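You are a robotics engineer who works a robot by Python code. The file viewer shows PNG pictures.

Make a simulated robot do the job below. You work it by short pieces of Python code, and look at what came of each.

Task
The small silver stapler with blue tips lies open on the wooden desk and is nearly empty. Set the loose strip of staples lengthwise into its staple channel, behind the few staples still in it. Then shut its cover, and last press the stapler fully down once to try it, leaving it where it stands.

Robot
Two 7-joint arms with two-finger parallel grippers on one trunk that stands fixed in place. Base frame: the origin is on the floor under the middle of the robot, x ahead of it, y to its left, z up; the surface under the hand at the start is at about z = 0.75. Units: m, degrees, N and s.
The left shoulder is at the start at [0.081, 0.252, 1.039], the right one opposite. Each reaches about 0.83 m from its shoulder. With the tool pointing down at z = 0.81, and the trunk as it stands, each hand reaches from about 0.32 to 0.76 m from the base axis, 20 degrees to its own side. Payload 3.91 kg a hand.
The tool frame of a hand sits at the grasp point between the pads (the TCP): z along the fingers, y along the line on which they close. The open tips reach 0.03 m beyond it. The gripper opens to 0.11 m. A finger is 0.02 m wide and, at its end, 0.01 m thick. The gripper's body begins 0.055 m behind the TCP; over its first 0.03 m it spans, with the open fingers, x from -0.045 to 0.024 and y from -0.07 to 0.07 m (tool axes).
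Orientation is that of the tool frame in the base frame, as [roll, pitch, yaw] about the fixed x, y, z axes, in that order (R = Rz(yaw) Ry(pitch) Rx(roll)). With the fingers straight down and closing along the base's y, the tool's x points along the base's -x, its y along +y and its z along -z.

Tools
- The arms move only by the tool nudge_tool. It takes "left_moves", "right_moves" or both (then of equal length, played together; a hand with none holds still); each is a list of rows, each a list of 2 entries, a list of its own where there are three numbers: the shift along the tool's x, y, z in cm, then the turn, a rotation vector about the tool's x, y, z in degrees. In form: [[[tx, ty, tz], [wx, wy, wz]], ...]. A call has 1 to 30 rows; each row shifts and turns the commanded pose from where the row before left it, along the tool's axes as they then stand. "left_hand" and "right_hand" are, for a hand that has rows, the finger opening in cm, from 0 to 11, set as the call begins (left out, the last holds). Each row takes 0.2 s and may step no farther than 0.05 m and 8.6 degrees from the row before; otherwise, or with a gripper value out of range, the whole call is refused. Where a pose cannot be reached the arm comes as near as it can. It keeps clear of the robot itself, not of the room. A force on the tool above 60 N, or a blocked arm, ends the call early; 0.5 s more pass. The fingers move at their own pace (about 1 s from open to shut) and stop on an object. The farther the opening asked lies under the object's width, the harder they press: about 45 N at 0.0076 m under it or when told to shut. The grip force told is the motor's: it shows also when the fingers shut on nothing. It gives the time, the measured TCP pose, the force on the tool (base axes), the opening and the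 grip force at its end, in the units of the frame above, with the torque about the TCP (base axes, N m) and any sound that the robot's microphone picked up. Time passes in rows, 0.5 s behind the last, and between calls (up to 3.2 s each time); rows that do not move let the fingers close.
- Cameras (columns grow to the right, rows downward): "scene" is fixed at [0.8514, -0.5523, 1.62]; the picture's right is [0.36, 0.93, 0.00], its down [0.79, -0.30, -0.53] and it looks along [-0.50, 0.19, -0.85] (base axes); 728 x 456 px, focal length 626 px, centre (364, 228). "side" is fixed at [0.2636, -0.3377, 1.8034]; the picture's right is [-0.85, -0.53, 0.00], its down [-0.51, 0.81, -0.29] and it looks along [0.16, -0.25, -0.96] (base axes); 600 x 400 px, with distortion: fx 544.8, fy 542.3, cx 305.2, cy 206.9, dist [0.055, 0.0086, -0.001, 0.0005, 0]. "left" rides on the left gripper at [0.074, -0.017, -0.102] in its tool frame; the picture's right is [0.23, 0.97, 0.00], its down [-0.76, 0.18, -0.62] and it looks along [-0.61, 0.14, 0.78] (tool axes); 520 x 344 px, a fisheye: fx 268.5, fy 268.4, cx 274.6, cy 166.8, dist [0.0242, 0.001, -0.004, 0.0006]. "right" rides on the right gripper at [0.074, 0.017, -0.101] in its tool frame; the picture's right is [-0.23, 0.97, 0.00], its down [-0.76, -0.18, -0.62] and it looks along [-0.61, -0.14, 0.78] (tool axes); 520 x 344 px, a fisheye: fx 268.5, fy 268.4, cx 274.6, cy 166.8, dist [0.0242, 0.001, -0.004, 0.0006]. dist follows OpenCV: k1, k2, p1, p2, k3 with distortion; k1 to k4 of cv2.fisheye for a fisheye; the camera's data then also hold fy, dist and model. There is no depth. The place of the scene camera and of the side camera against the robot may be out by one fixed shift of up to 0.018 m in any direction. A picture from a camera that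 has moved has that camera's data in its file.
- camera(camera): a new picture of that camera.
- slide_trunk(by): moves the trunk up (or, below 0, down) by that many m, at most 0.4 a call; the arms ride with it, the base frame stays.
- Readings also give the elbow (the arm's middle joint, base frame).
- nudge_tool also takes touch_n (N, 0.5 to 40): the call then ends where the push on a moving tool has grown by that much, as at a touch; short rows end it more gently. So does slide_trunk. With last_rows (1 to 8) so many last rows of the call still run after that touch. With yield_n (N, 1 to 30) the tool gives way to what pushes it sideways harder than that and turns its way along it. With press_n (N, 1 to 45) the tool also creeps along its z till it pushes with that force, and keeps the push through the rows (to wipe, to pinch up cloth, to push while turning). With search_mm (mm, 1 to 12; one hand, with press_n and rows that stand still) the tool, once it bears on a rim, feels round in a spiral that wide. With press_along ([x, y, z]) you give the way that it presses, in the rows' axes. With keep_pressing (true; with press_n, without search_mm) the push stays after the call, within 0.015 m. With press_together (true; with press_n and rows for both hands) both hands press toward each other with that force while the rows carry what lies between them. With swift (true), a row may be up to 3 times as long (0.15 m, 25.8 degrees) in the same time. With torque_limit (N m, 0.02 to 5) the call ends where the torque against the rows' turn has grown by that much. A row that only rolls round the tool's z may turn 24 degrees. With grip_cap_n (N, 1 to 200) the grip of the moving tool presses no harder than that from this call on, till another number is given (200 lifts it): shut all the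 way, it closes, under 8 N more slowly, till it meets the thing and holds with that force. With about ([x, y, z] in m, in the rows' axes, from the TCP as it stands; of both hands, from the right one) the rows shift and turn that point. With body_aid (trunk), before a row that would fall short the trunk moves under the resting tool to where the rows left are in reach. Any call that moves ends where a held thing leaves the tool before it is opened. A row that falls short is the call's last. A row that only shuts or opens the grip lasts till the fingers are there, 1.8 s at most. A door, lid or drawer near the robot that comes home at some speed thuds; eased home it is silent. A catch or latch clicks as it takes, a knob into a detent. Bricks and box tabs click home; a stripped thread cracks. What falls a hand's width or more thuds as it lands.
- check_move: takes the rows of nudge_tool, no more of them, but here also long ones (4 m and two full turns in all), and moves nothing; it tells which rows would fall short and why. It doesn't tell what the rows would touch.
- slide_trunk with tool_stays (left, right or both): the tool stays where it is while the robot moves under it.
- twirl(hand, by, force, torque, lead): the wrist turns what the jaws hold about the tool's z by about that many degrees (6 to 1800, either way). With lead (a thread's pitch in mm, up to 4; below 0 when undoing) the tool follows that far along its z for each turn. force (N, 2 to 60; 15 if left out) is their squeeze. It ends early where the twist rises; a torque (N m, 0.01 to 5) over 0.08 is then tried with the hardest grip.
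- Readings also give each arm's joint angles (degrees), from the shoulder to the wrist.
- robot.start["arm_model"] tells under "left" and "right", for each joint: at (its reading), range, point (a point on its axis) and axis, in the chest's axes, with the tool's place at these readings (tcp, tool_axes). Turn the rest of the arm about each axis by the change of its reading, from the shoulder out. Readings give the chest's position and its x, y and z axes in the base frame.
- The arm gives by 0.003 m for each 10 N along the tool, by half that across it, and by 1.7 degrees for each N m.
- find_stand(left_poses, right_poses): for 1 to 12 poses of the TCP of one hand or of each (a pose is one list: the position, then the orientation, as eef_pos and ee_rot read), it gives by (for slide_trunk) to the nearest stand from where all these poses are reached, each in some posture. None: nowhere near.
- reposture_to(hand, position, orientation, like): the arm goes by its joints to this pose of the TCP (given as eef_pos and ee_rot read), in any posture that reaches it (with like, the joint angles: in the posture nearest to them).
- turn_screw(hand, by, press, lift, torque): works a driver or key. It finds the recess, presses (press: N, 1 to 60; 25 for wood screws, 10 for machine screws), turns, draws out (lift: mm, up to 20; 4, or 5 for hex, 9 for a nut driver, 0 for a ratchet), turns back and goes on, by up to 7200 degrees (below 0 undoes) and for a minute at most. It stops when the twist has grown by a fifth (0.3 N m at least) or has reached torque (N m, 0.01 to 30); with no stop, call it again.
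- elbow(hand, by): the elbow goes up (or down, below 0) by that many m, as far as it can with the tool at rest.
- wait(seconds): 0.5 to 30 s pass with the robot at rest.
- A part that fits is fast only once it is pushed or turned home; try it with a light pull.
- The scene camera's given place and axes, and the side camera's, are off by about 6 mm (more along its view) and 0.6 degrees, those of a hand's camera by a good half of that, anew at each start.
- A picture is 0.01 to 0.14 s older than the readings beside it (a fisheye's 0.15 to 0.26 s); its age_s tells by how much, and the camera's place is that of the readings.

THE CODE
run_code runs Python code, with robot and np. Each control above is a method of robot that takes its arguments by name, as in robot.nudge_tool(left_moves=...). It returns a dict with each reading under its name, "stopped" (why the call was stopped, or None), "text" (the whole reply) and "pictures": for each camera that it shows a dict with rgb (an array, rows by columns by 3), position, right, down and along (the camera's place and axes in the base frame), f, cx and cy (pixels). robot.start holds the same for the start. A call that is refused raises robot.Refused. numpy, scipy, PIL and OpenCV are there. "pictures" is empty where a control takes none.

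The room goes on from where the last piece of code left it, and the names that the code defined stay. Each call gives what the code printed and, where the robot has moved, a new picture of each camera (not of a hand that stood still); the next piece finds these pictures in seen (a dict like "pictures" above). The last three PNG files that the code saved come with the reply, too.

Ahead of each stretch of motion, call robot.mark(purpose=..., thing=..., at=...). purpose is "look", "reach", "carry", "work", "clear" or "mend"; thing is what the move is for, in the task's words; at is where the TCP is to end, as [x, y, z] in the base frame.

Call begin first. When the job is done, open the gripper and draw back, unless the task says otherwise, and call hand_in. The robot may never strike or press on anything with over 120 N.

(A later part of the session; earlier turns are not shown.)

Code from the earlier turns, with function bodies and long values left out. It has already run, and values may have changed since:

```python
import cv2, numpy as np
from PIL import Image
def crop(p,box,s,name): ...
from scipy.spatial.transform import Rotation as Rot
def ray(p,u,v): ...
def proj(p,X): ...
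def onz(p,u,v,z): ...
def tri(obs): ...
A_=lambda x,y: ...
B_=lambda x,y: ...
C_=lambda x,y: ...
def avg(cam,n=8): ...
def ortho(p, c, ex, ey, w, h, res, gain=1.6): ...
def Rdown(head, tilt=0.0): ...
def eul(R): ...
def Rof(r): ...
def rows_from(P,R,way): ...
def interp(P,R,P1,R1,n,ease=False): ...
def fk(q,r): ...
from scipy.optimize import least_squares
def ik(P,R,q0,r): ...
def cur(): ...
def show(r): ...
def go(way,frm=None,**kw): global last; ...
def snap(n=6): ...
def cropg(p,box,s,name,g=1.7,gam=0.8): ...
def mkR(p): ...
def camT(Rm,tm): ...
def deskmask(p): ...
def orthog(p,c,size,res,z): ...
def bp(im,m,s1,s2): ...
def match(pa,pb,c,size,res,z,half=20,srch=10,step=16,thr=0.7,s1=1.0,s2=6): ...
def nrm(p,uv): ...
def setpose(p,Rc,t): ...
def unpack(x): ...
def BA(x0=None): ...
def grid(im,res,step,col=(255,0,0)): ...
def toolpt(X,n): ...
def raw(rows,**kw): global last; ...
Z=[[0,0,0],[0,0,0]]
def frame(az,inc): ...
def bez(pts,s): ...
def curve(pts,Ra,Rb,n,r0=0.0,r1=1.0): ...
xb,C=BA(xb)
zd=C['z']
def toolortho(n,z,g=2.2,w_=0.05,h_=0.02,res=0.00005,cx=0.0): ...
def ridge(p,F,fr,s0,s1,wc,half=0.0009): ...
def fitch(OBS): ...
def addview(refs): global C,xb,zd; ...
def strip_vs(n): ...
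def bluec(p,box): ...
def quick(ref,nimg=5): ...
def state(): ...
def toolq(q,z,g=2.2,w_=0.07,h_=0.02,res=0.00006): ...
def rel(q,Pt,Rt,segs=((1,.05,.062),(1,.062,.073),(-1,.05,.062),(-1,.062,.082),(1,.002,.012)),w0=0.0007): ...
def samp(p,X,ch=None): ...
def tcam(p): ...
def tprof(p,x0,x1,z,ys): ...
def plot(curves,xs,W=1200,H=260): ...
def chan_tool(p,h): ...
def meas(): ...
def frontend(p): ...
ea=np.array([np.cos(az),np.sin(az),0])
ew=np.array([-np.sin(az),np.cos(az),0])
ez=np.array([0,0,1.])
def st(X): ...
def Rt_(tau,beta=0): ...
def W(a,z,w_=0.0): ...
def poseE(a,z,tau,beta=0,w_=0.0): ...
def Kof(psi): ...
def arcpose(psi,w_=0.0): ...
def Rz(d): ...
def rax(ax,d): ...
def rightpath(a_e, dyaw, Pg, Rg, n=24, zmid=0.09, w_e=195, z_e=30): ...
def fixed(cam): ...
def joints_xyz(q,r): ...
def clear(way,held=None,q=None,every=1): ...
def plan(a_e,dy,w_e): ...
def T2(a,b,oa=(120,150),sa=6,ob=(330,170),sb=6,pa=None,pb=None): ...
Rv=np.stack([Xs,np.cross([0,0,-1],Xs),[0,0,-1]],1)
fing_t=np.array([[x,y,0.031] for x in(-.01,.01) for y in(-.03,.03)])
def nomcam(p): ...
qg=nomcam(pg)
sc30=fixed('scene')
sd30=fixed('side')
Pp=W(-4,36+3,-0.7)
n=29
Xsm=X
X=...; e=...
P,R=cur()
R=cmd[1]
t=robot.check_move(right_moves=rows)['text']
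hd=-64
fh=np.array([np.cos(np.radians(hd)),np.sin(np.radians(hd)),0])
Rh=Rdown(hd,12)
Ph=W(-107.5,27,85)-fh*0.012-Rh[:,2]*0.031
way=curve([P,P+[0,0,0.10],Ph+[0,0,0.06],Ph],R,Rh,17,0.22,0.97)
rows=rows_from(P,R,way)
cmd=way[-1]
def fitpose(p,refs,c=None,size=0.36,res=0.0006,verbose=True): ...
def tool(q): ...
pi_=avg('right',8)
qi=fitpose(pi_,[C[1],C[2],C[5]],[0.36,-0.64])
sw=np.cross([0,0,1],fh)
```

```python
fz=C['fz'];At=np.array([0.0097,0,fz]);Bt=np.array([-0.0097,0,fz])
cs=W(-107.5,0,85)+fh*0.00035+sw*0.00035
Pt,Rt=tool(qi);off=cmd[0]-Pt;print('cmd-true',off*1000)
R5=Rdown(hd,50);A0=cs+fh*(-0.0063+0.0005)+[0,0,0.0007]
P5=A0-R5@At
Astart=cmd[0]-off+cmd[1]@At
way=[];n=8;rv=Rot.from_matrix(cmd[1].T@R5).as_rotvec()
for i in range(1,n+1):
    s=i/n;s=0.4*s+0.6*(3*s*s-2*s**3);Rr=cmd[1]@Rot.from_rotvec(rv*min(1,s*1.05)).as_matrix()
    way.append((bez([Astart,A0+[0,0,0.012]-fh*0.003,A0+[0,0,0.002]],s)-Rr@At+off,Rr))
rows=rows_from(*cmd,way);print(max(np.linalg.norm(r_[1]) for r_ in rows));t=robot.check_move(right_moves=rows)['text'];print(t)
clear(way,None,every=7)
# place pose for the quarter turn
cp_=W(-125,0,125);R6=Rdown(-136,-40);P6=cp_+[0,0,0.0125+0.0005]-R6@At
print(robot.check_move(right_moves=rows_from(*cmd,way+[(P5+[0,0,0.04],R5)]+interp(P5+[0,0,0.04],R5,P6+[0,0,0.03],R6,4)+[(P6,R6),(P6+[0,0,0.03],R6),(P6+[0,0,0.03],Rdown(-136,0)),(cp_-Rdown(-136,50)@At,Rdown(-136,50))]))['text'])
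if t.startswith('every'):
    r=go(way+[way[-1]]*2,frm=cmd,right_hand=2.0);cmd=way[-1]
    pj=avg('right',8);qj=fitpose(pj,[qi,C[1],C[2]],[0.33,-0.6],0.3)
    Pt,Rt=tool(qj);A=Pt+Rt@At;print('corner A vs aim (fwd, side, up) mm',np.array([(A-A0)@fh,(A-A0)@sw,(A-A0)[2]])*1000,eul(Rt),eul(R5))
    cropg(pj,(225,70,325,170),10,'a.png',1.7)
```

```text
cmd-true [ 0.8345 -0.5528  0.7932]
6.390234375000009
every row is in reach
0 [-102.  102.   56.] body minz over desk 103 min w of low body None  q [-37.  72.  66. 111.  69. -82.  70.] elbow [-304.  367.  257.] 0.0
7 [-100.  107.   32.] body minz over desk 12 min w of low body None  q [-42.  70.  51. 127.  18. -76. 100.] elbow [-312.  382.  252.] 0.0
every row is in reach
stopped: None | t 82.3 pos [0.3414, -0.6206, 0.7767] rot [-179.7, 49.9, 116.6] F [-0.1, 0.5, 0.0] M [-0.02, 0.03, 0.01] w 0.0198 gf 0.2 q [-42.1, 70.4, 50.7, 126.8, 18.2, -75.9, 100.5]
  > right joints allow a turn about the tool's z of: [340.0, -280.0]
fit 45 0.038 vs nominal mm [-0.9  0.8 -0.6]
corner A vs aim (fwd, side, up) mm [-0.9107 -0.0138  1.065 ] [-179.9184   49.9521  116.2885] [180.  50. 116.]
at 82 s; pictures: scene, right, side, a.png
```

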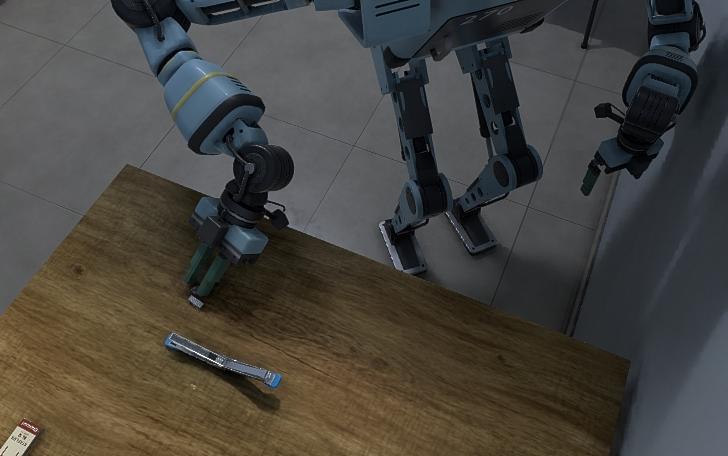

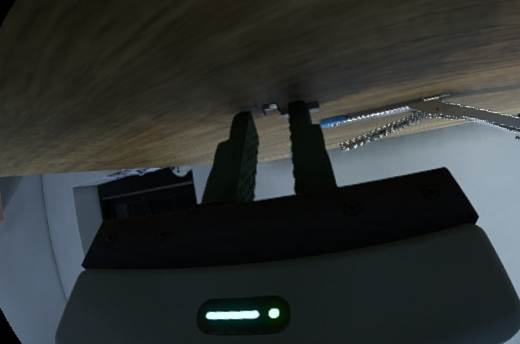

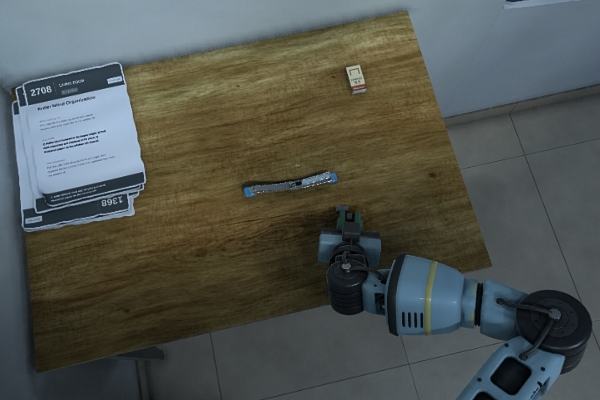

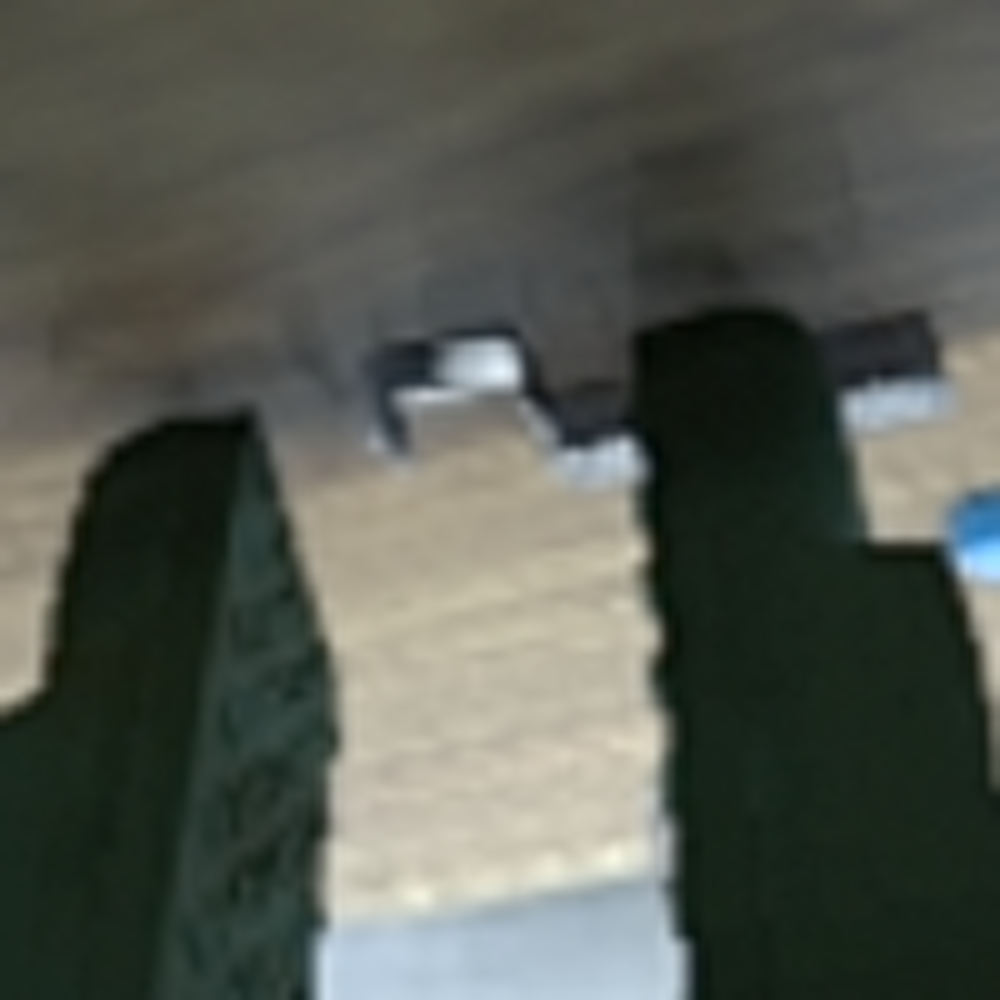

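```python
nxt=(cmd[0]+fh*0.0011-[0,0,0.0011],cmd[1])
r=go([nxt]*3,frm=cmd);cmd=nxt
pj=avg('right',6);qj=fitpose(pj,[qi,C[1],C[2]],[0.33,-0.6],0.3)
Pt,Rt=tool(qj);A=Pt+Rt@At;dA=np.array([(A-A0)@fh,(A-A0)@sw,(A-A0)[2]])*1000;print('corner A vs aim',dA)
a=cropg(pj,(240,85,320,135),12,None,1.7)
if dA[2]<0.6 and abs(dA[0])<1.0:
    r=raw([Z]*2,right_hand=0.0,grip_cap_n=6)
    pk=avg('right',6);qk=fitpose(pk,[qi,C[1],C[2]],[0.33,-0.6],0.3)
    a=np.vstack([a,cropg(pk,(240,85,320,135),12,None,1.7)])
    Pt,Rt=tool(qk);A=Pt+Rt@At;print(np.array([(A-A0)@fh,(A-A0)@sw,(A-A0)[2]])*1000)
Image.fromarray(a).save('a.png')
```

```text
stopped: None | t 83.0 pos [0.3428, -0.6223, 0.7769] rot [-179.8, 49.9, 116.3] F [-0.6, -0.1, -0.4] M [-0.01, 0.01, -0.02] w 0.0198 gf 0.0 q [-42.0, 70.6, 50.5, 126.5, 18.2, -75.7, 100.6]
  > right joints allow a turn about the tool's z of: [340.0, -280.0]
fit 41 0.062 vs nominal mm [-0.7  1.2 -1.9]
corner A vs aim [ 0.3996 -0.1406 -0.3308]
stopped: None | t 84.8 pos [0.3428, -0.6222, 0.777] rot [-179.8, 49.9, 116.3] F [0.3, -0.3, 0.2] M [0.0, 0.01, 0.01] w 0.0085 gf 31.6 q [-42.0, 70.6, 50.5, 126.5, 18.2, -75.7, 100.6]
  > right joints allow a turn about the tool's z of: [340.0, -280.0]
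fit 43 0.069 vs nominal mm [-0.7  1.3 -1.9]
[ 0.2988 -0.0348 -0.1242]
at 85 s; pictures: scene, right, side, a.png
```

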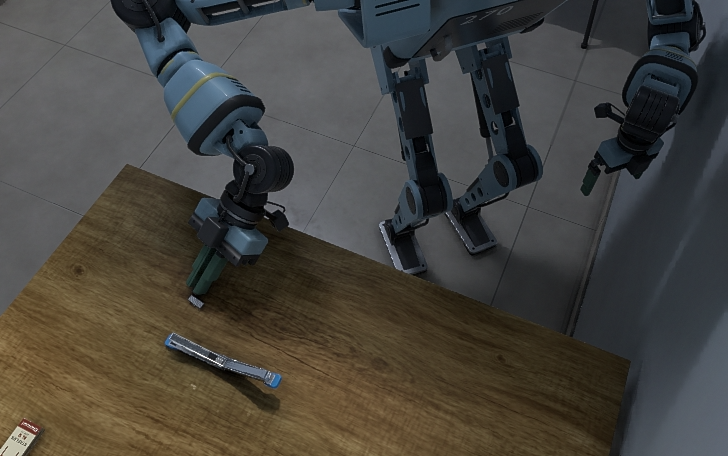

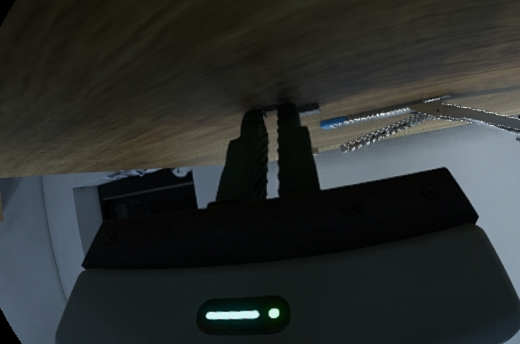

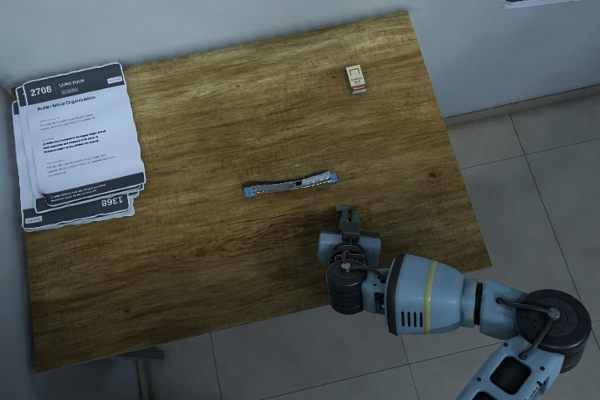

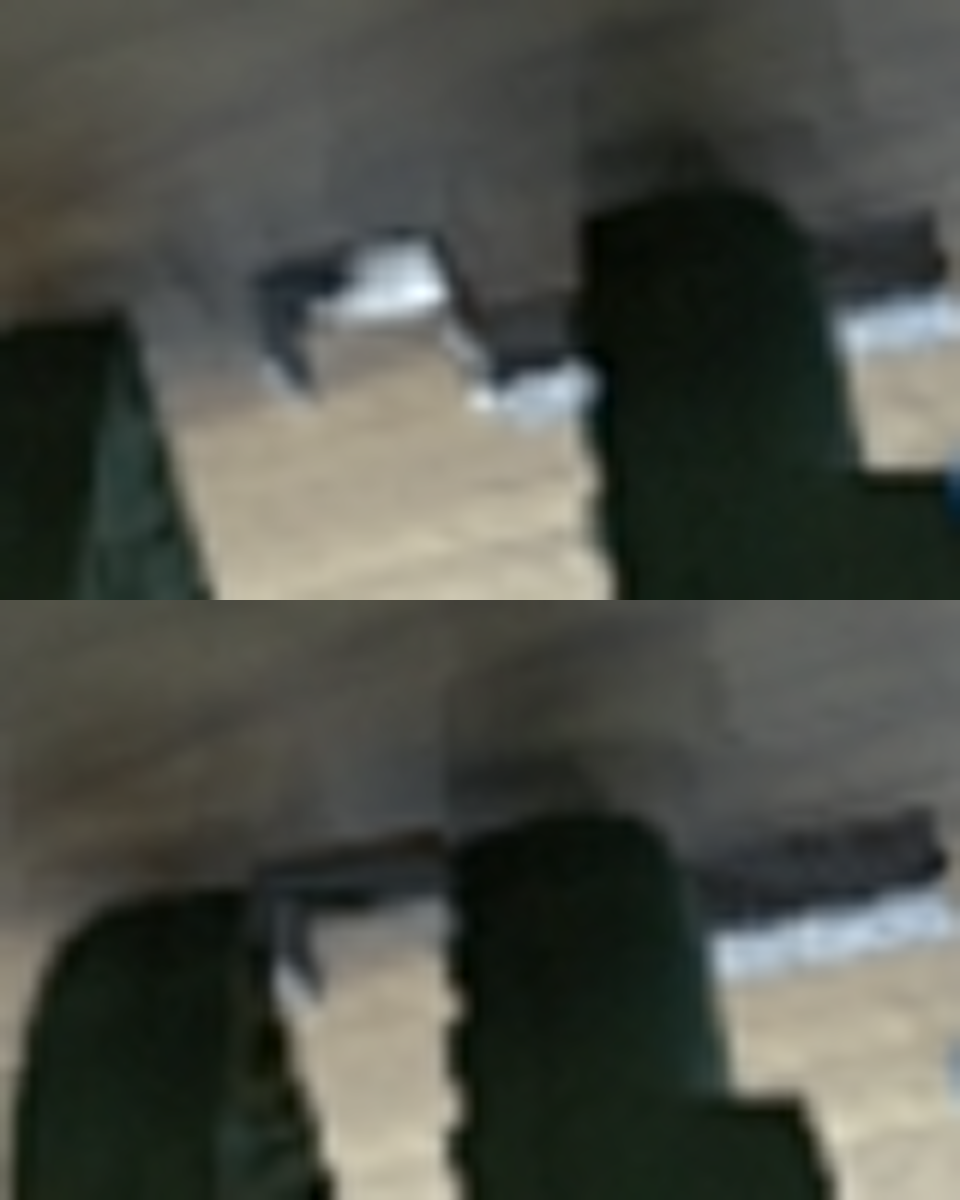

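```python
Pt,Rt=tool(qk);off=cmd[0]-Pt
pc_t=Rt.T@(cs+[0,0,0.00235]-Pt)   # block centre in the tool frame
print(pc_t*1000)
h6=-135.8;R6=Rdown(h6,-40);c6=W(-128,6.3+0.7+0.3,118)
c5=Pt+Rt@pc_t
way=[];n=20
for i in range(1,n+1):
    s=i/n;s=0.6*s+0.4*(3*s*s-2*s**3);t=np.clip((s-0.08)/0.86,0,1)
    Rr=Rdown(hd+(h6-hd)*t,50-90*t)
    way.append((bez([c5,c5+[0,0,0.04],c6+[0,0,0.035],c6+[0,0,0.0025]],s)-Rr@pc_t+off*(1-s)+np.array([0.0005,0,0.0008])*s,Rr))
rows=rows_from(*cmd,way);print(max(np.linalg.norm(r_[1]) for r_ in rows));t=robot.check_move(right_moves=rows)['text'];print(t)
clear(way,np.array([At,Bt]),every=4)
if t.startswith('every'):
    robot.mark(purpose='mend',thing='old staples, turned over',at=list(map(float,c6-R6@pc_t)))
    r=go(way+[way[-1]]*2,frm=cmd);cmd=way[-1]
    pl_=avg('right',8);ql=fitpose(pl_,[qi,C[1],C[2],C[4]],[0.31,-0.63],0.3)
    Pt,Rt=tool(ql);print('B',st(Pt+Rt@Bt),'block centre',st(Pt+Rt@pc_t),eul(Rt),eul(R6))
    cropg(pl_,(225,70,325,170),10,'a.png',1.7)
```

```text
[ 4.8038  0.0151 35.2495]
8.017479951578546
every row is in reach
0 [-100.  106.   34.] body minz over desk 15 min w of low body None held minz 6 q [-42.  70.  51. 127.  19. -76. 100.] elbow [-314.  380.  253.] 0.0
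4 [-101.  102.   55.] body minz over desk 66 min w of low body None held minz 24 q [-37.  73.  58. 122.  42. -85.  96.] elbow [-303.  364.  254.] 0.0
8 [-114.   99.   69.] body minz over desk 118 min w of low body None held minz 36 q [-29.  75.  63. 106.  71. -92.  97.] elbow [-294.  351.  254.] 0.0
12 [-134.  104.   65.] body minz over desk 109 min w of low body None held minz 32 q [-24.  70.  62.  92.  92. -92.  99.] elbow [-303.  368.  235.] 0.0
16 [-151.  114.   47.] body minz over desk 67 min w of low body None held minz 15 q [-18.  60.  61.  86. 105. -87. 102.] elbow [-314.  409.  193.] 0.0
19 [-154.  118.   35.] body minz over desk 48 min w of low body None held minz 4 q [-16.  56.  59.  85. 107. -84. 101.] elbow [-315.  424.  176.] 0.0
stopped: None | t 89.3 pos [0.295, -0.6507, 0.7817] rot [179.9, -39.9, 44.7] F [0.2, 0.3, -0.7] M [-0.01, -0.01, 0.0] w 0.0086 gf 32.2 q [-19.6, 57.7, 60.2, 84.8, 110.2, -82.4, 100.3]
  > right joints allow a turn about the tool's z of: [80.0, -270.0]
fit 288 0.035 vs nominal mm [ 0.1 -1.6 -0.7]
B [-142.8506  118.0533    2.7313] block centre [-129.7511  118.1223    9.6737] [179.9224 -39.8824  44.5862] [180.  -40.   44.2]
at 89 s; pictures: scene, right, side, a.png
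```

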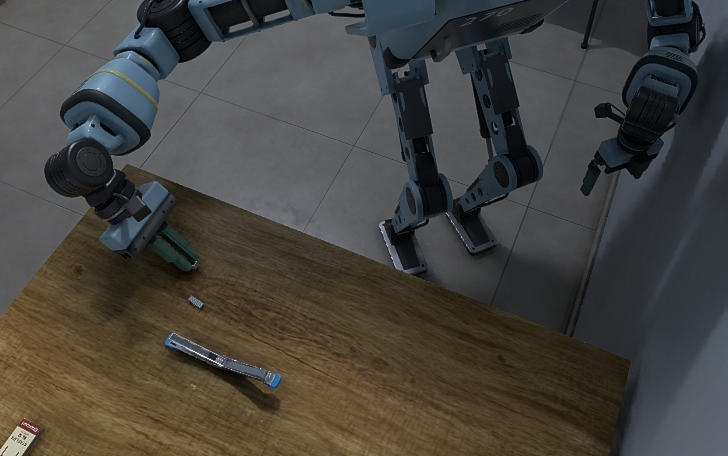

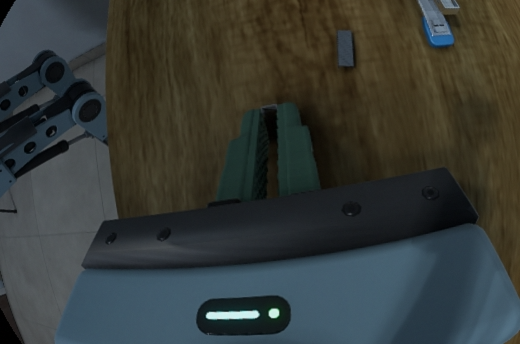

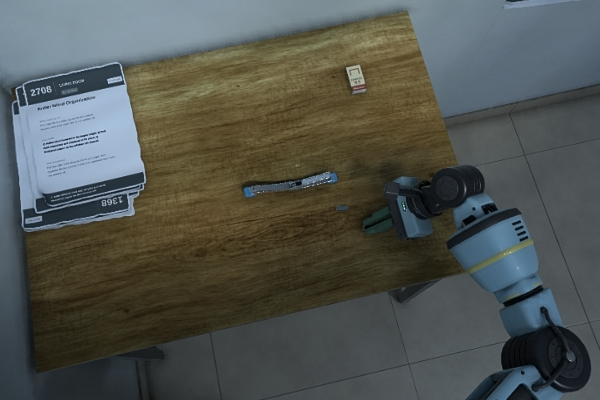

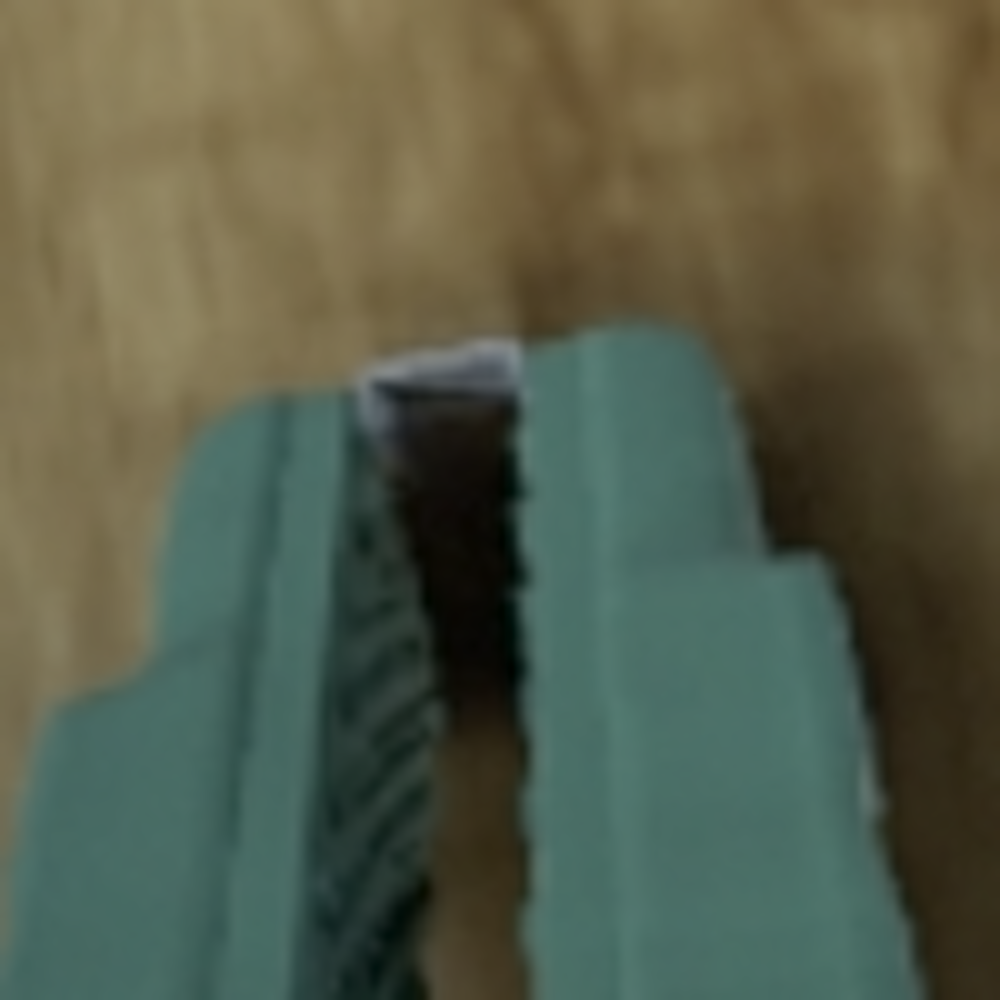

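```python
way=[(cmd[0]-[0,0,d],cmd[1]) for d in (0.001,0.0017,0.0022,0.0026,0.0026,0.0026)]
r=go(way,frm=cmd,touch_n=1.5);cmd=way[-1]
pl_=avg('right',6);ql=fitpose(pl_,[ql],[0.31,-0.63],0.3)
Pt,Rt=tool(ql);print('B',st(Pt+Rt@Bt),'block centre',st(Pt+Rt@pc_t))
if st(Pt+Rt@Bt)[2]<0.9:
    r=raw([Z]*3,right_hand=2.0)
    pm=avg('right',8);qm=fitpose(pm,[ql],[0.31,-0.63],0.3)
    cropg(pm,(225,70,325,170),10,'a.png',1.7)
    cropg(fixed('scene'),(160,235,230,320),10,'b.png',1.5)
```

```text
stopped: stopped in row 5 (right hand): the force on the tool changed by as much as was asked; the commanded pose now lies on the row's line, as far along as the tool got | t 90.9 pos [0.2955, -0.651, 0.78] rot [-180.0, -39.8, 44.7] F [0.4, -0.3, 0.0] M [-0.02, -0.01, 0.01] w 0.0086 gf 32.1 q [-19.5, 57.7, 59.8, 84.7, 110.2, -82.2, 100.1]
  > right joints allow a turn about the tool's z of: [80.0, -270.0]
  > stopped in row 5 (right hand): the force on the tool changed by as much as was asked; the commanded pose now lies on the row's line, as far along as the tool got
fit 132 0.016 vs nominal mm [ 0.4 -2.1 -0.6]
B [-142.789   117.9533    0.6215] block centre [-129.685   118.0248    7.5554]
stopped: None | t 91.8 pos [0.2955, -0.651, 0.78] rot [-180.0, -39.8, 44.7] F [-0.3, 0.5, -0.1] M [0.0, 0.0, 0.0] w 0.0201 gf 0.0 q [-19.5, 57.7, 59.8, 84.7, 110.2, -82.2, 100.1]
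  > right joints allow a turn about the tool's z of: [80.0, -270.0]
fit 126 0.009 vs nominal mm [ 0.4 -2.  -0.6]
at 92 s; pictures: scene, right, side, a.png, b.png
```

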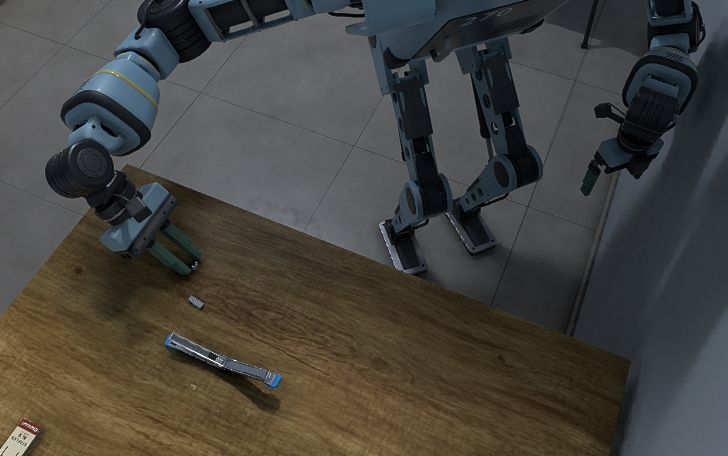

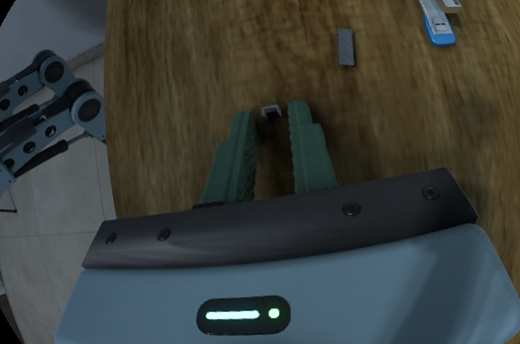

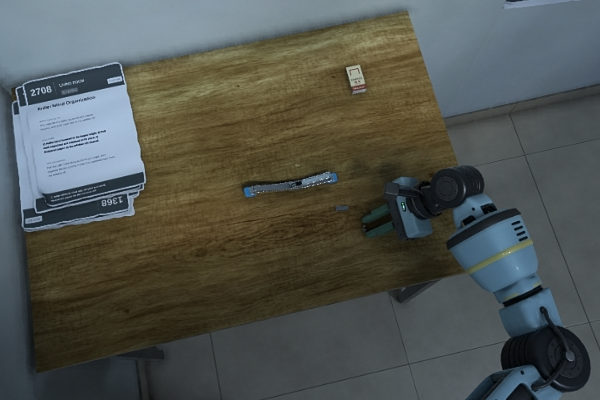

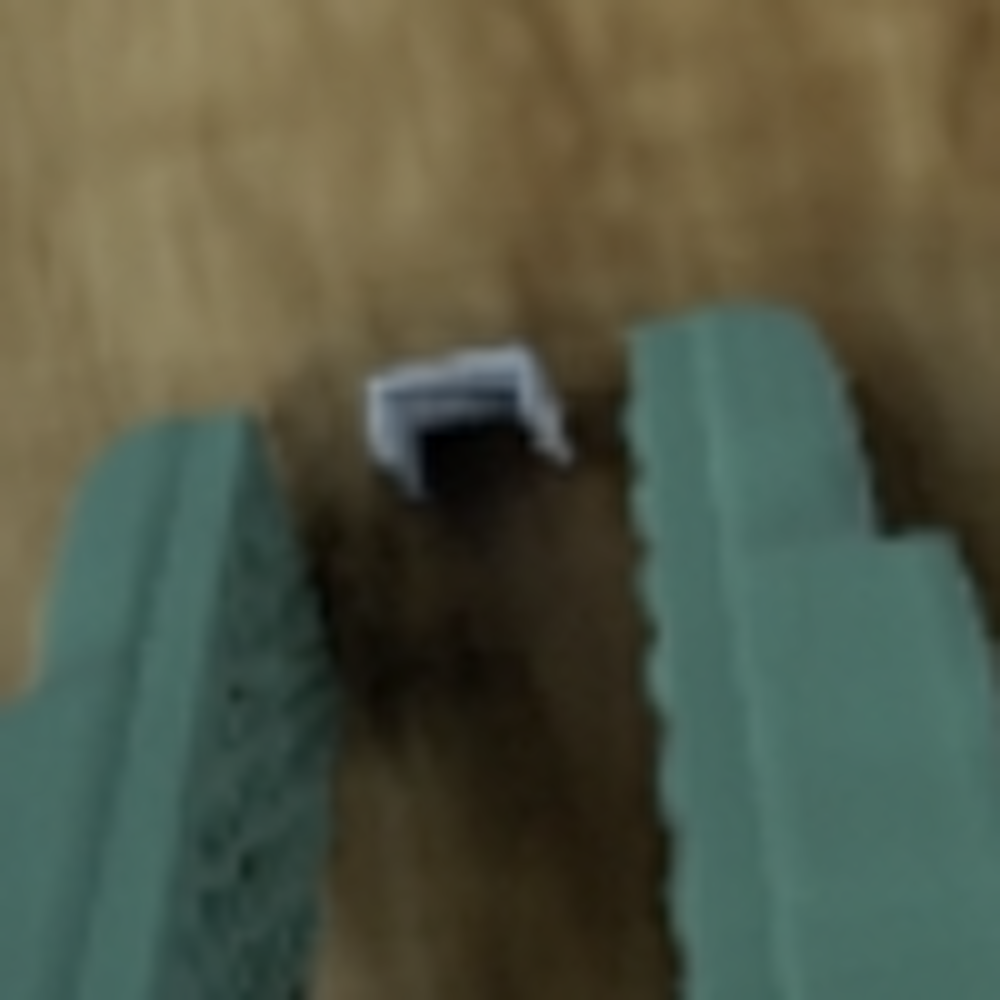

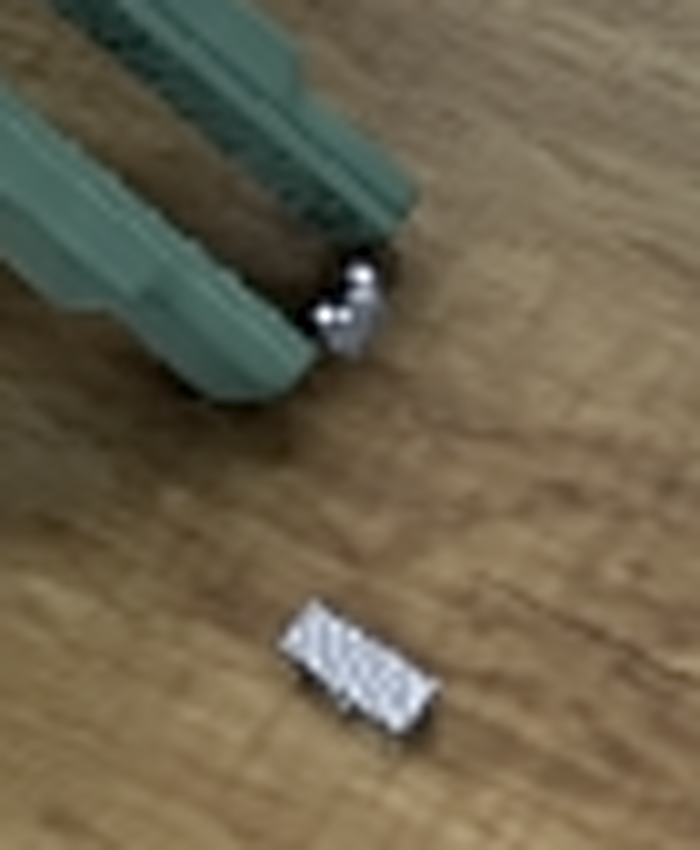

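```python
Image.fromarray(np.hstack([grid(ortho(qm,W(-129.7,z_,118),ea,ew,0.03,0.03,0.00005,1.8),0.00005,0.005) for z_ in (12.6,0.0)])).save('b.png')
Image.fromarray(grid(ortho(qm,W(-96.4,4.7,67),ea,ew,0.045,0.03,0.00005,1.8),0.00005,0.005)).save('a.png')
```

```text
at 92 s; pictures: b.png, a.png
```

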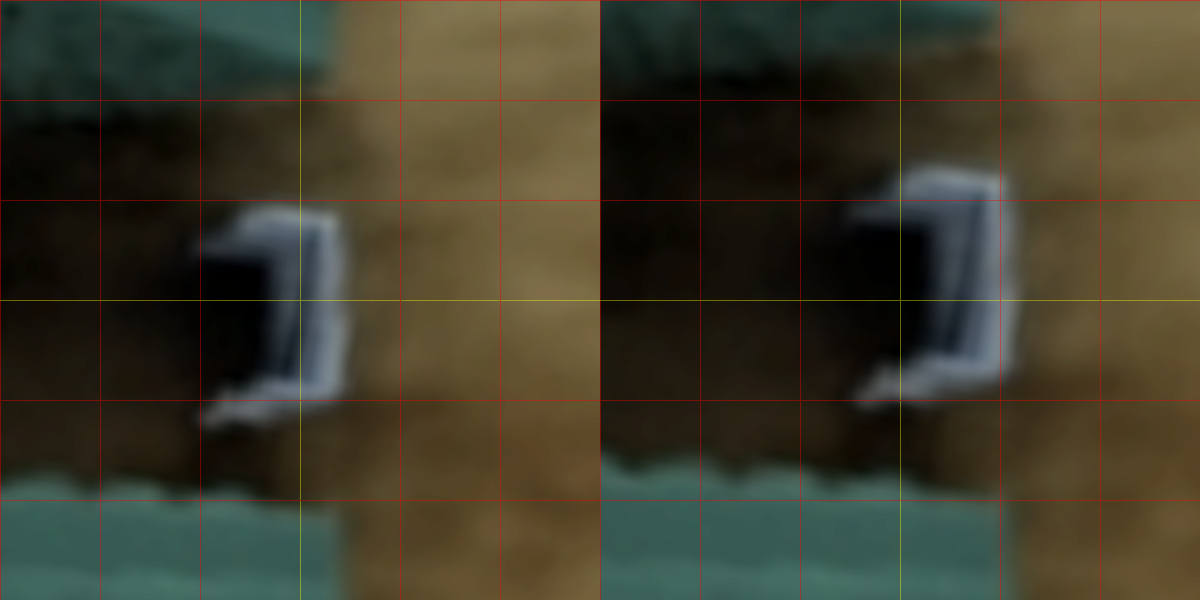

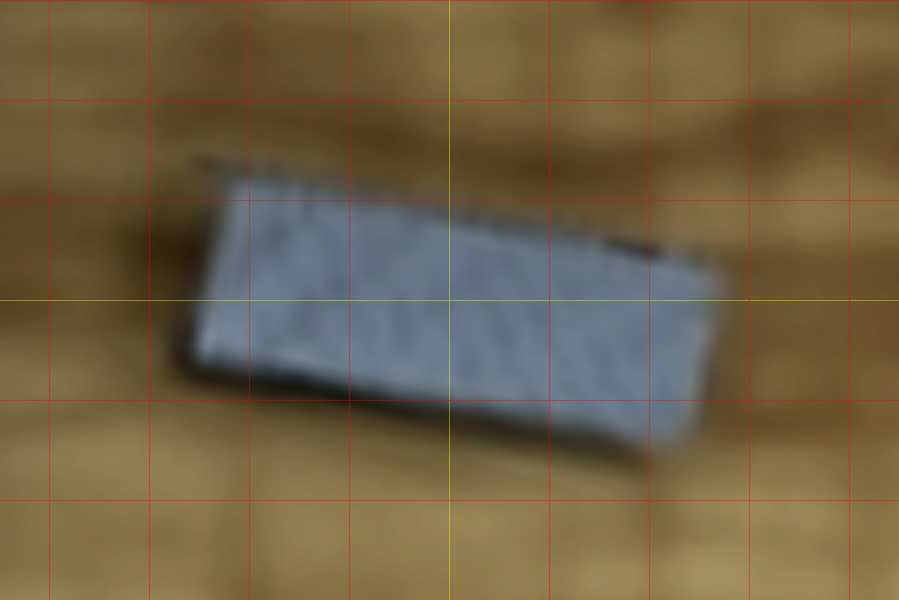

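```python
Pt,Rt=tool(qm);P,R=Pt,R6
A0=W(-127.5+5.8,0.8,117.7);R7=Rdown(h6,50);Tt=np.array([0,0,fz])
T0=Pt+Rt@Tt;T1=A0-R7@At+R7@Tt+[0,0,0.0015]
way=[];n=14
for i in range(1,n+1):
    s=i/n;s=0.6*s+0.4*(3*s*s-2*s**3);t=np.clip((s-0.02)/0.95,0,1)
    Rr=Rdown(h6,-40+90*t)
    way.append((bez([T0,T0+[0,0,0.014],T1+[0,0,0.014],T1],s)-Rr@Tt,Rr))
rows=rows_from(P,R,way);print(max(np.linalg.norm(r_[1]) for r_ in rows));t=robot.check_move(right_moves=rows)['text'];print(t)
clear(way,np.array([At,Bt]),every=4)
if t.startswith('every') and max(np.linalg.norm(r_[1]) for r_ in rows)<8.6:
    r=go(way+[way[-1]]*2,frm=(P,R));cmd=way[-1]
    pn=avg('right',8);qn=fitpose(pn,[qm,qi,C[1],C[2]],[0.34,-0.6],0.3)
    Pt,Rt=tool(qn);print('corner A vs aim (a,w,z)',st(Pt+Rt@At)-st(A0),eul(Rt),eul(R7))
    cropg(pn,(225,70,325,170),10,'a.png',1.7)
```

```text
8.092680681295077
every row is in reach
0 [-155.  118.   34.] body minz over desk 51 min w of low body None held minz 3 q [-21.  58.  61.  86. 108. -82. 102.] elbow [-320.  423.  191.] 0.0
4 [-139.  118.   49.] body minz over desk 94 min w of low body None held minz 15 q [-30.  66.  66.  99.  89. -86. 123.] elbow [-316.  392.  233.] 0.0
8 [-118.  118.   48.] body minz over desk 90 min w of low body None held minz 15 q [-38.  82.  62. 104.  72. -99. 143.] elbow [-272.  325.  273.] 0.0
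12 [-104.  118.   33.] body minz over desk 18 min w of low body None held minz 4 q [ -46.   99.   55.   99.   67. -109.  155.] elbow [-200.  266.  290.] 0.0
13 [-103.  118.   30.] body minz over desk 11 min w of low body None held minz 2 q [ -46.  100.   54.   99.   67. -110.  156.] elbow [-194.  262.  290.] 0.0
stopped: None | t 95.1 pos [0.3321, -0.6139, 0.7783] rot [179.8, 50.4, 44.6] F [-0.3, 0.1, -0.5] M [-0.02, 0.02, 0.03] w 0.0201 gf 0.1 q [-45.4, 100.7, 52.7, 99.0, 67.4, -109.9, 156.3]
  > right joints allow a turn about the tool's z of: [10.0, -330.0]
fit 49 0.077 vs nominal mm [ 1.4  1.7 -1.1]
corner A vs aim (a,w,z) [3.4236 0.6256 0.9683] [179.5663  50.4012  44.2944] [180.   50.   44.2]
at 95 s; pictures: scene, right, side, a.png
```

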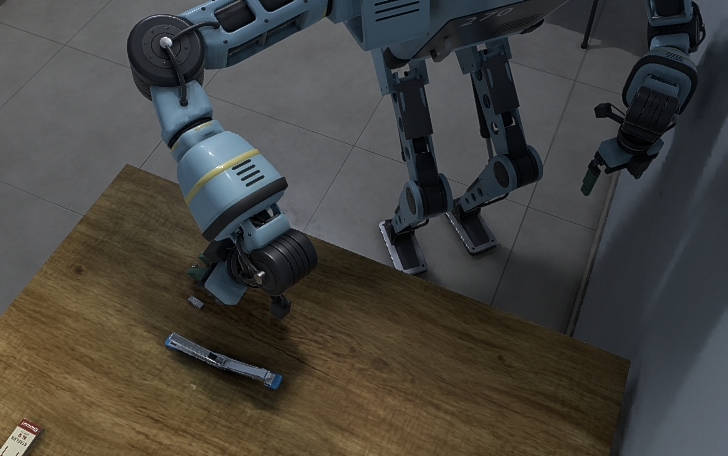

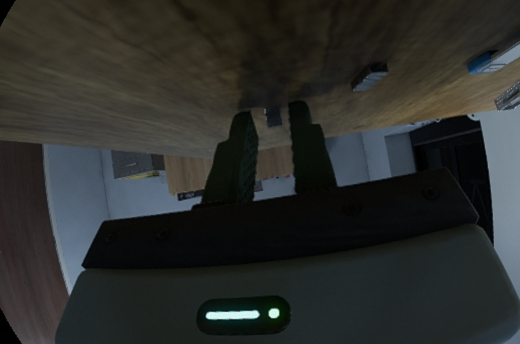

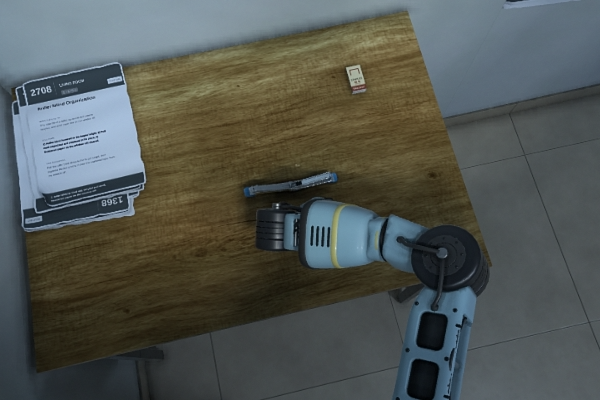

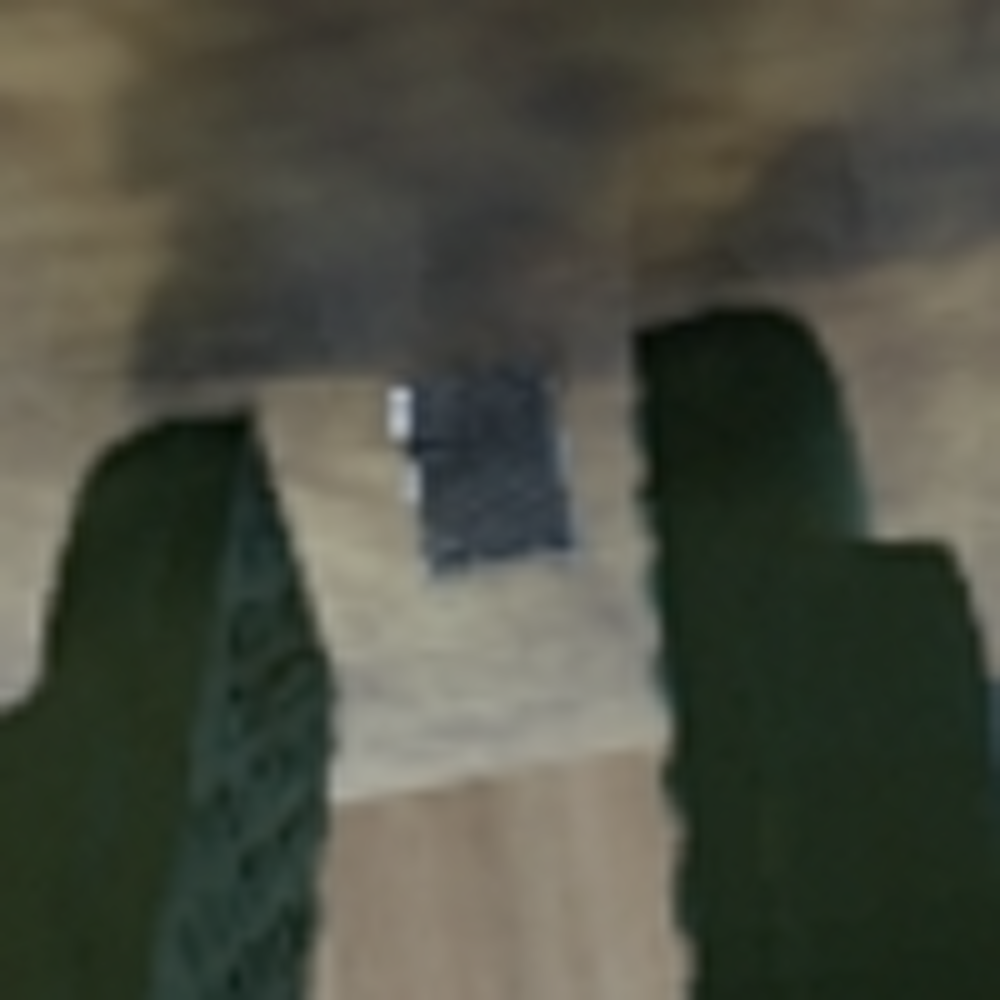

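```python
d=st(Pt+Rt@At)-st(A0)
nxt=(cmd[0]-(ea*d[0]+ew*d[1]+ez*(d[2]-0.1))/1000,cmd[1])
r=go([((cmd[0]+nxt[0])/2,cmd[1])]+[nxt]*3,frm=cmd);cmd=nxt
pn=avg('right',8);qn=fitpose(pn,[qm,qi,C[1],C[2]],[0.34,-0.6],0.3)
Pt,Rt=tool(qn);d=st(Pt+Rt@At)-st(A0);print('corner A vs aim (a,w,z)',d)
def overlay(p,box,s,pts,name=None,g=1.7):
    a=cropg(p,box,s,None,g).copy()
    for uv in proj(p,pts): cv2.circle(a,(int((uv[0]+.5-box[0])*s),int((uv[1]+.5-box[1])*s)),3,(255,0,0),-1)
    if name: Image.fromarray(a).save(name)
    return a
sd_=Rz(-10.5)@ea;sn_=Rz(-10.5)@ew;cstrip=W(-96.1,0,66.4)
pts=[cstrip+sd_*x+sn_*y+ez*z for x in(-.0126,.0126) for y in(-.0047,.0047) for z in(0,.0047)]+[W(-127.5,z,117.7+y) for z in(0,12.6) for y in(-4.7,4.7)]
overlay(qn,(235,55,405,140),7,pts,'a.png')
if abs(d[0])<1.0 and d[2]<0.8:
    r=raw([Z]*2,right_hand=0.0,grip_cap_n=6)
    po=avg('right',6);qo=fitpose(po,[qm,qi,C[1],C[2]],[0.34,-0.6],0.3);cropg(po,(235,85,315,145),10,'b.png',1.7)
```

```text
stopped: None | t 96.0 pos [0.3293, -0.6146, 0.7775] rot [179.8, 50.3, 44.4] F [0.9, -0.3, 0.7] M [0.02, 0.0, 0.01] w 0.0201 gf 0.0 q [-45.3, 100.2, 52.5, 99.0, 67.0, -109.6, 155.9]
  > right joints allow a turn about the tool's z of: [10.0, -330.0]
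fit 47 0.049 vs nominal mm [ 1.4  1.1 -1. ]
corner A vs aim (a,w,z) [ 0.2172  0.1814 -0.0399]
stopped: None | t 97.4 pos [0.3292, -0.6146, 0.7774] rot [179.8, 50.3, 44.5] F [-0.3, 0.4, 1.0] M [0.0, -0.01, -0.01] w 0.0085 gf 19.5 q [-45.3, 100.2, 52.5, 99.0, 67.0, -109.6, 155.9]
  > right joints allow a turn about the tool's z of: [10.0, -330.0]
fit 54 0.05 vs nominal mm [ 1.2  1.  -1.3]
at 97 s; pictures: scene, right, side, a.png, b.png
```

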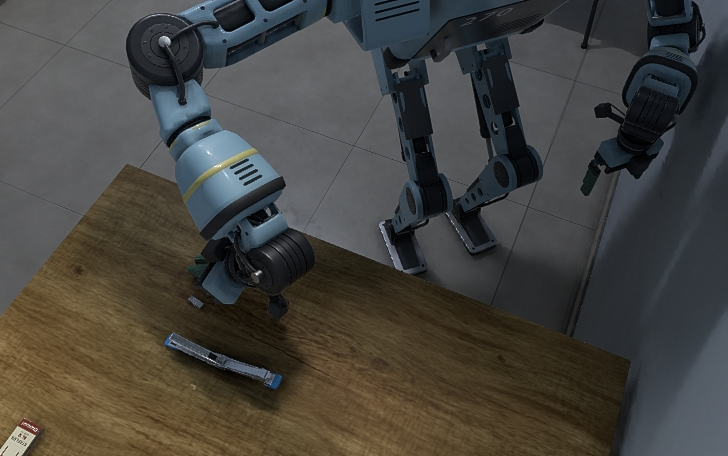

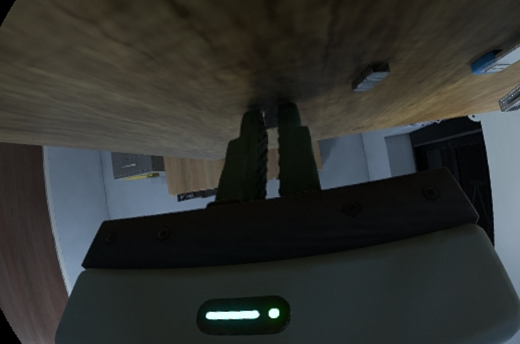

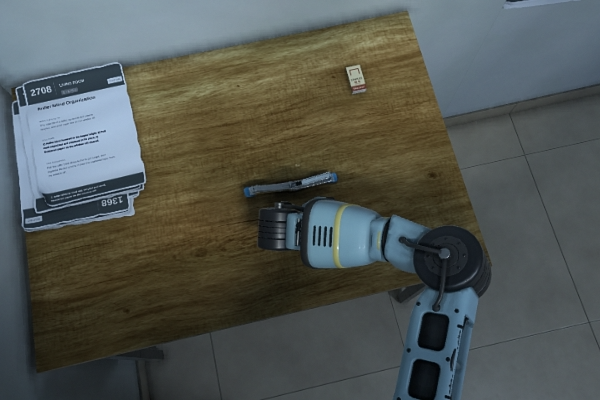

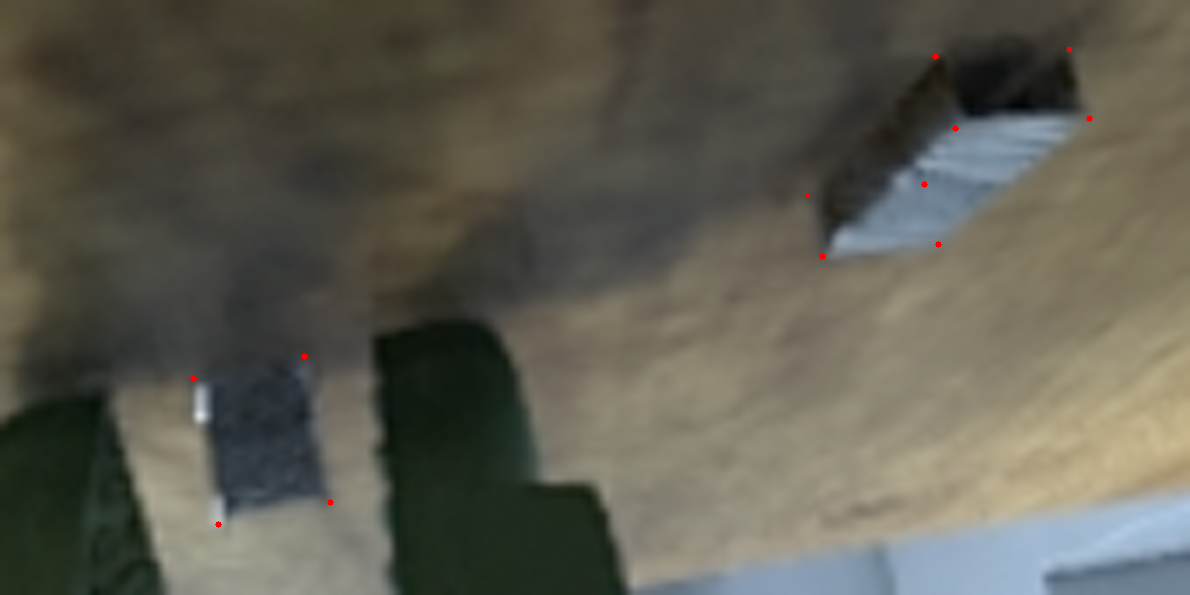

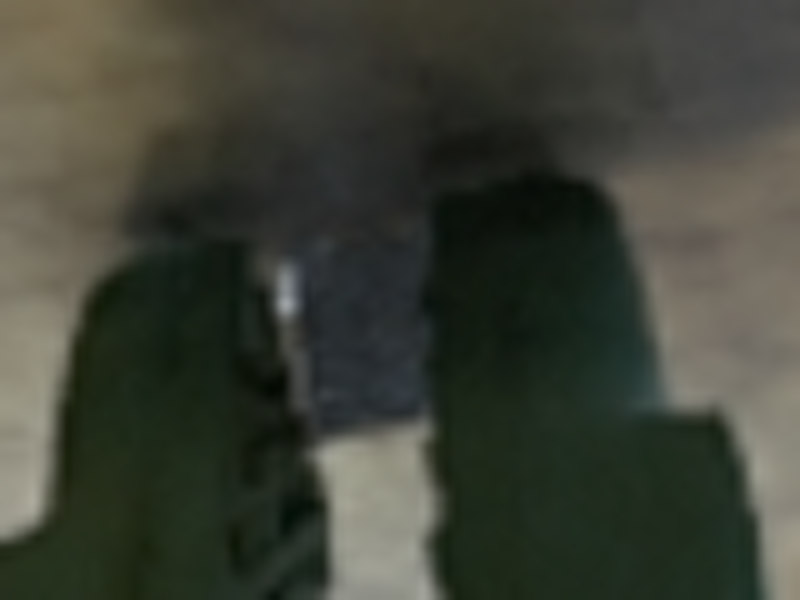

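```python
Pt,Rt=tool(qo)
c7=W(-127.5-2.3,6.25,117.7);pc_t=Rt.T@(c7-Pt);print(pc_t*1000)
R8=Rdown(h6,-40);T0=Pt+Rt@Tt
B8=W(-143,2.5,118);T1=B8-R8@Bt+R8@Tt
drift=ea*0.003+ez*0.0   # the arm lands about 3 mm short on this swing
way=[];n=14
for i in range(1,n+1):
    s=i/n;s=0.6*s+0.4*(3*s*s-2*s**3);t=np.clip((s-0.03)/0.94,0,1)
    Rr=Rdown(h6,50-90*t)
    way.append((bez([T0,T0+[0,0,0.02],T1+[0,0,0.02],T1],s)-Rr@Tt+drift*s,Rr))
rows=rows_from(Pt,cmd[1],way);print(max(np.linalg.norm(r_[1]) for r_ in rows))
blk=np.array([pc_t+Rt.T@(ea*x+ez*z) for x in(-.0023,.0023) for z in(-.0063,.0063)])
clear(way,np.vstack([blk,[At,Bt]]),every=2)
r=go(way+[way[-1]]*2,frm=(Pt,cmd[1]));cmd=way[-1]
pl_=avg('right',6);ql=fitpose(pl_,[qm],[0.31,-0.63],0.3)
Pt,Rt=tool(ql);hB=st(Pt+Rt@Bt)[2];print('B',st(Pt+Rt@Bt),'block',st(Pt+Rt@pc_t))
cropg(pl_,(225,70,325,170),8,'b.png',1.7)
```

```text
[ 0.1937  0.1464 34.6744]
8.17877302896843
0 [-104.  118.   32.] body minz over desk 17 min w of low body None held minz 3 q [ -45.   99.   53.   99.   68. -109.  155.] elbow [-199.  265.  291.] 0.0
2 [-109.  118.   43.] body minz over desk 54 min w of low body None held minz 8 q [ -40.   91.   57.  103.   69. -105.  150.] elbow [-237.  291.  285.] 0.0
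4 [-117.  118.   51.] body minz over desk 94 min w of low body None held minz 12 q [-36.  82.  61. 104.  72. -99. 143.] elbow [-273.  325.  271.] 0.0
6 [-127.  118.   55.] body minz over desk 108 min w of low body None held minz 15 q [-32.  73.  65. 103.  79. -93. 133.] elbow [-300.  362.  251.] 0.0
8 [-138.  118.   53.] body minz over desk 99 min w of low body None held minz 14 q [-28.  66.  65.  99.  88. -87. 123.] elbow [-315.  393.  227.] 0.0
10 [-147.  118.   46.] body minz over desk 76 min w of low body None held minz 11 q [-22.  60.  63.  93.  98. -84. 112.] elbow [-319.  413.  202.] 0.0
12 [-153.  118.   37.] body minz over desk 52 min w of low body None held minz 6 q [-17.  57.  60.  86. 106. -84. 103.] elbow [-315.  423.  179.] 0.0
13 [-153.  118.   33.] body minz over desk 47 min w of low body None held minz 2 q [-16.  56.  60.  85. 108. -84. 101.] elbow [-314.  424.  175.] 0.0
stopped: None | t 100.7 pos [0.2959, -0.6535, 0.7828] rot [179.8, -39.8, 44.9] F [0.3, 1.0, -0.3] M [0.01, -0.01, 0.02] w 0.0085 gf 19.3 q [-15.4, 56.6, 59.8, 84.4, 107.4, -85.2, 100.9]
  > right joints allow a turn about the tool's z of: [70.0, -270.0]
fit 129 0.019 vs nominal mm [-0.2 -1.8 -0.3]
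B [-143.6142  116.9067    3.089 ] block [-134.4209  116.8384    7.5185]
at 101 s; pictures: scene, right, side, b.png
```

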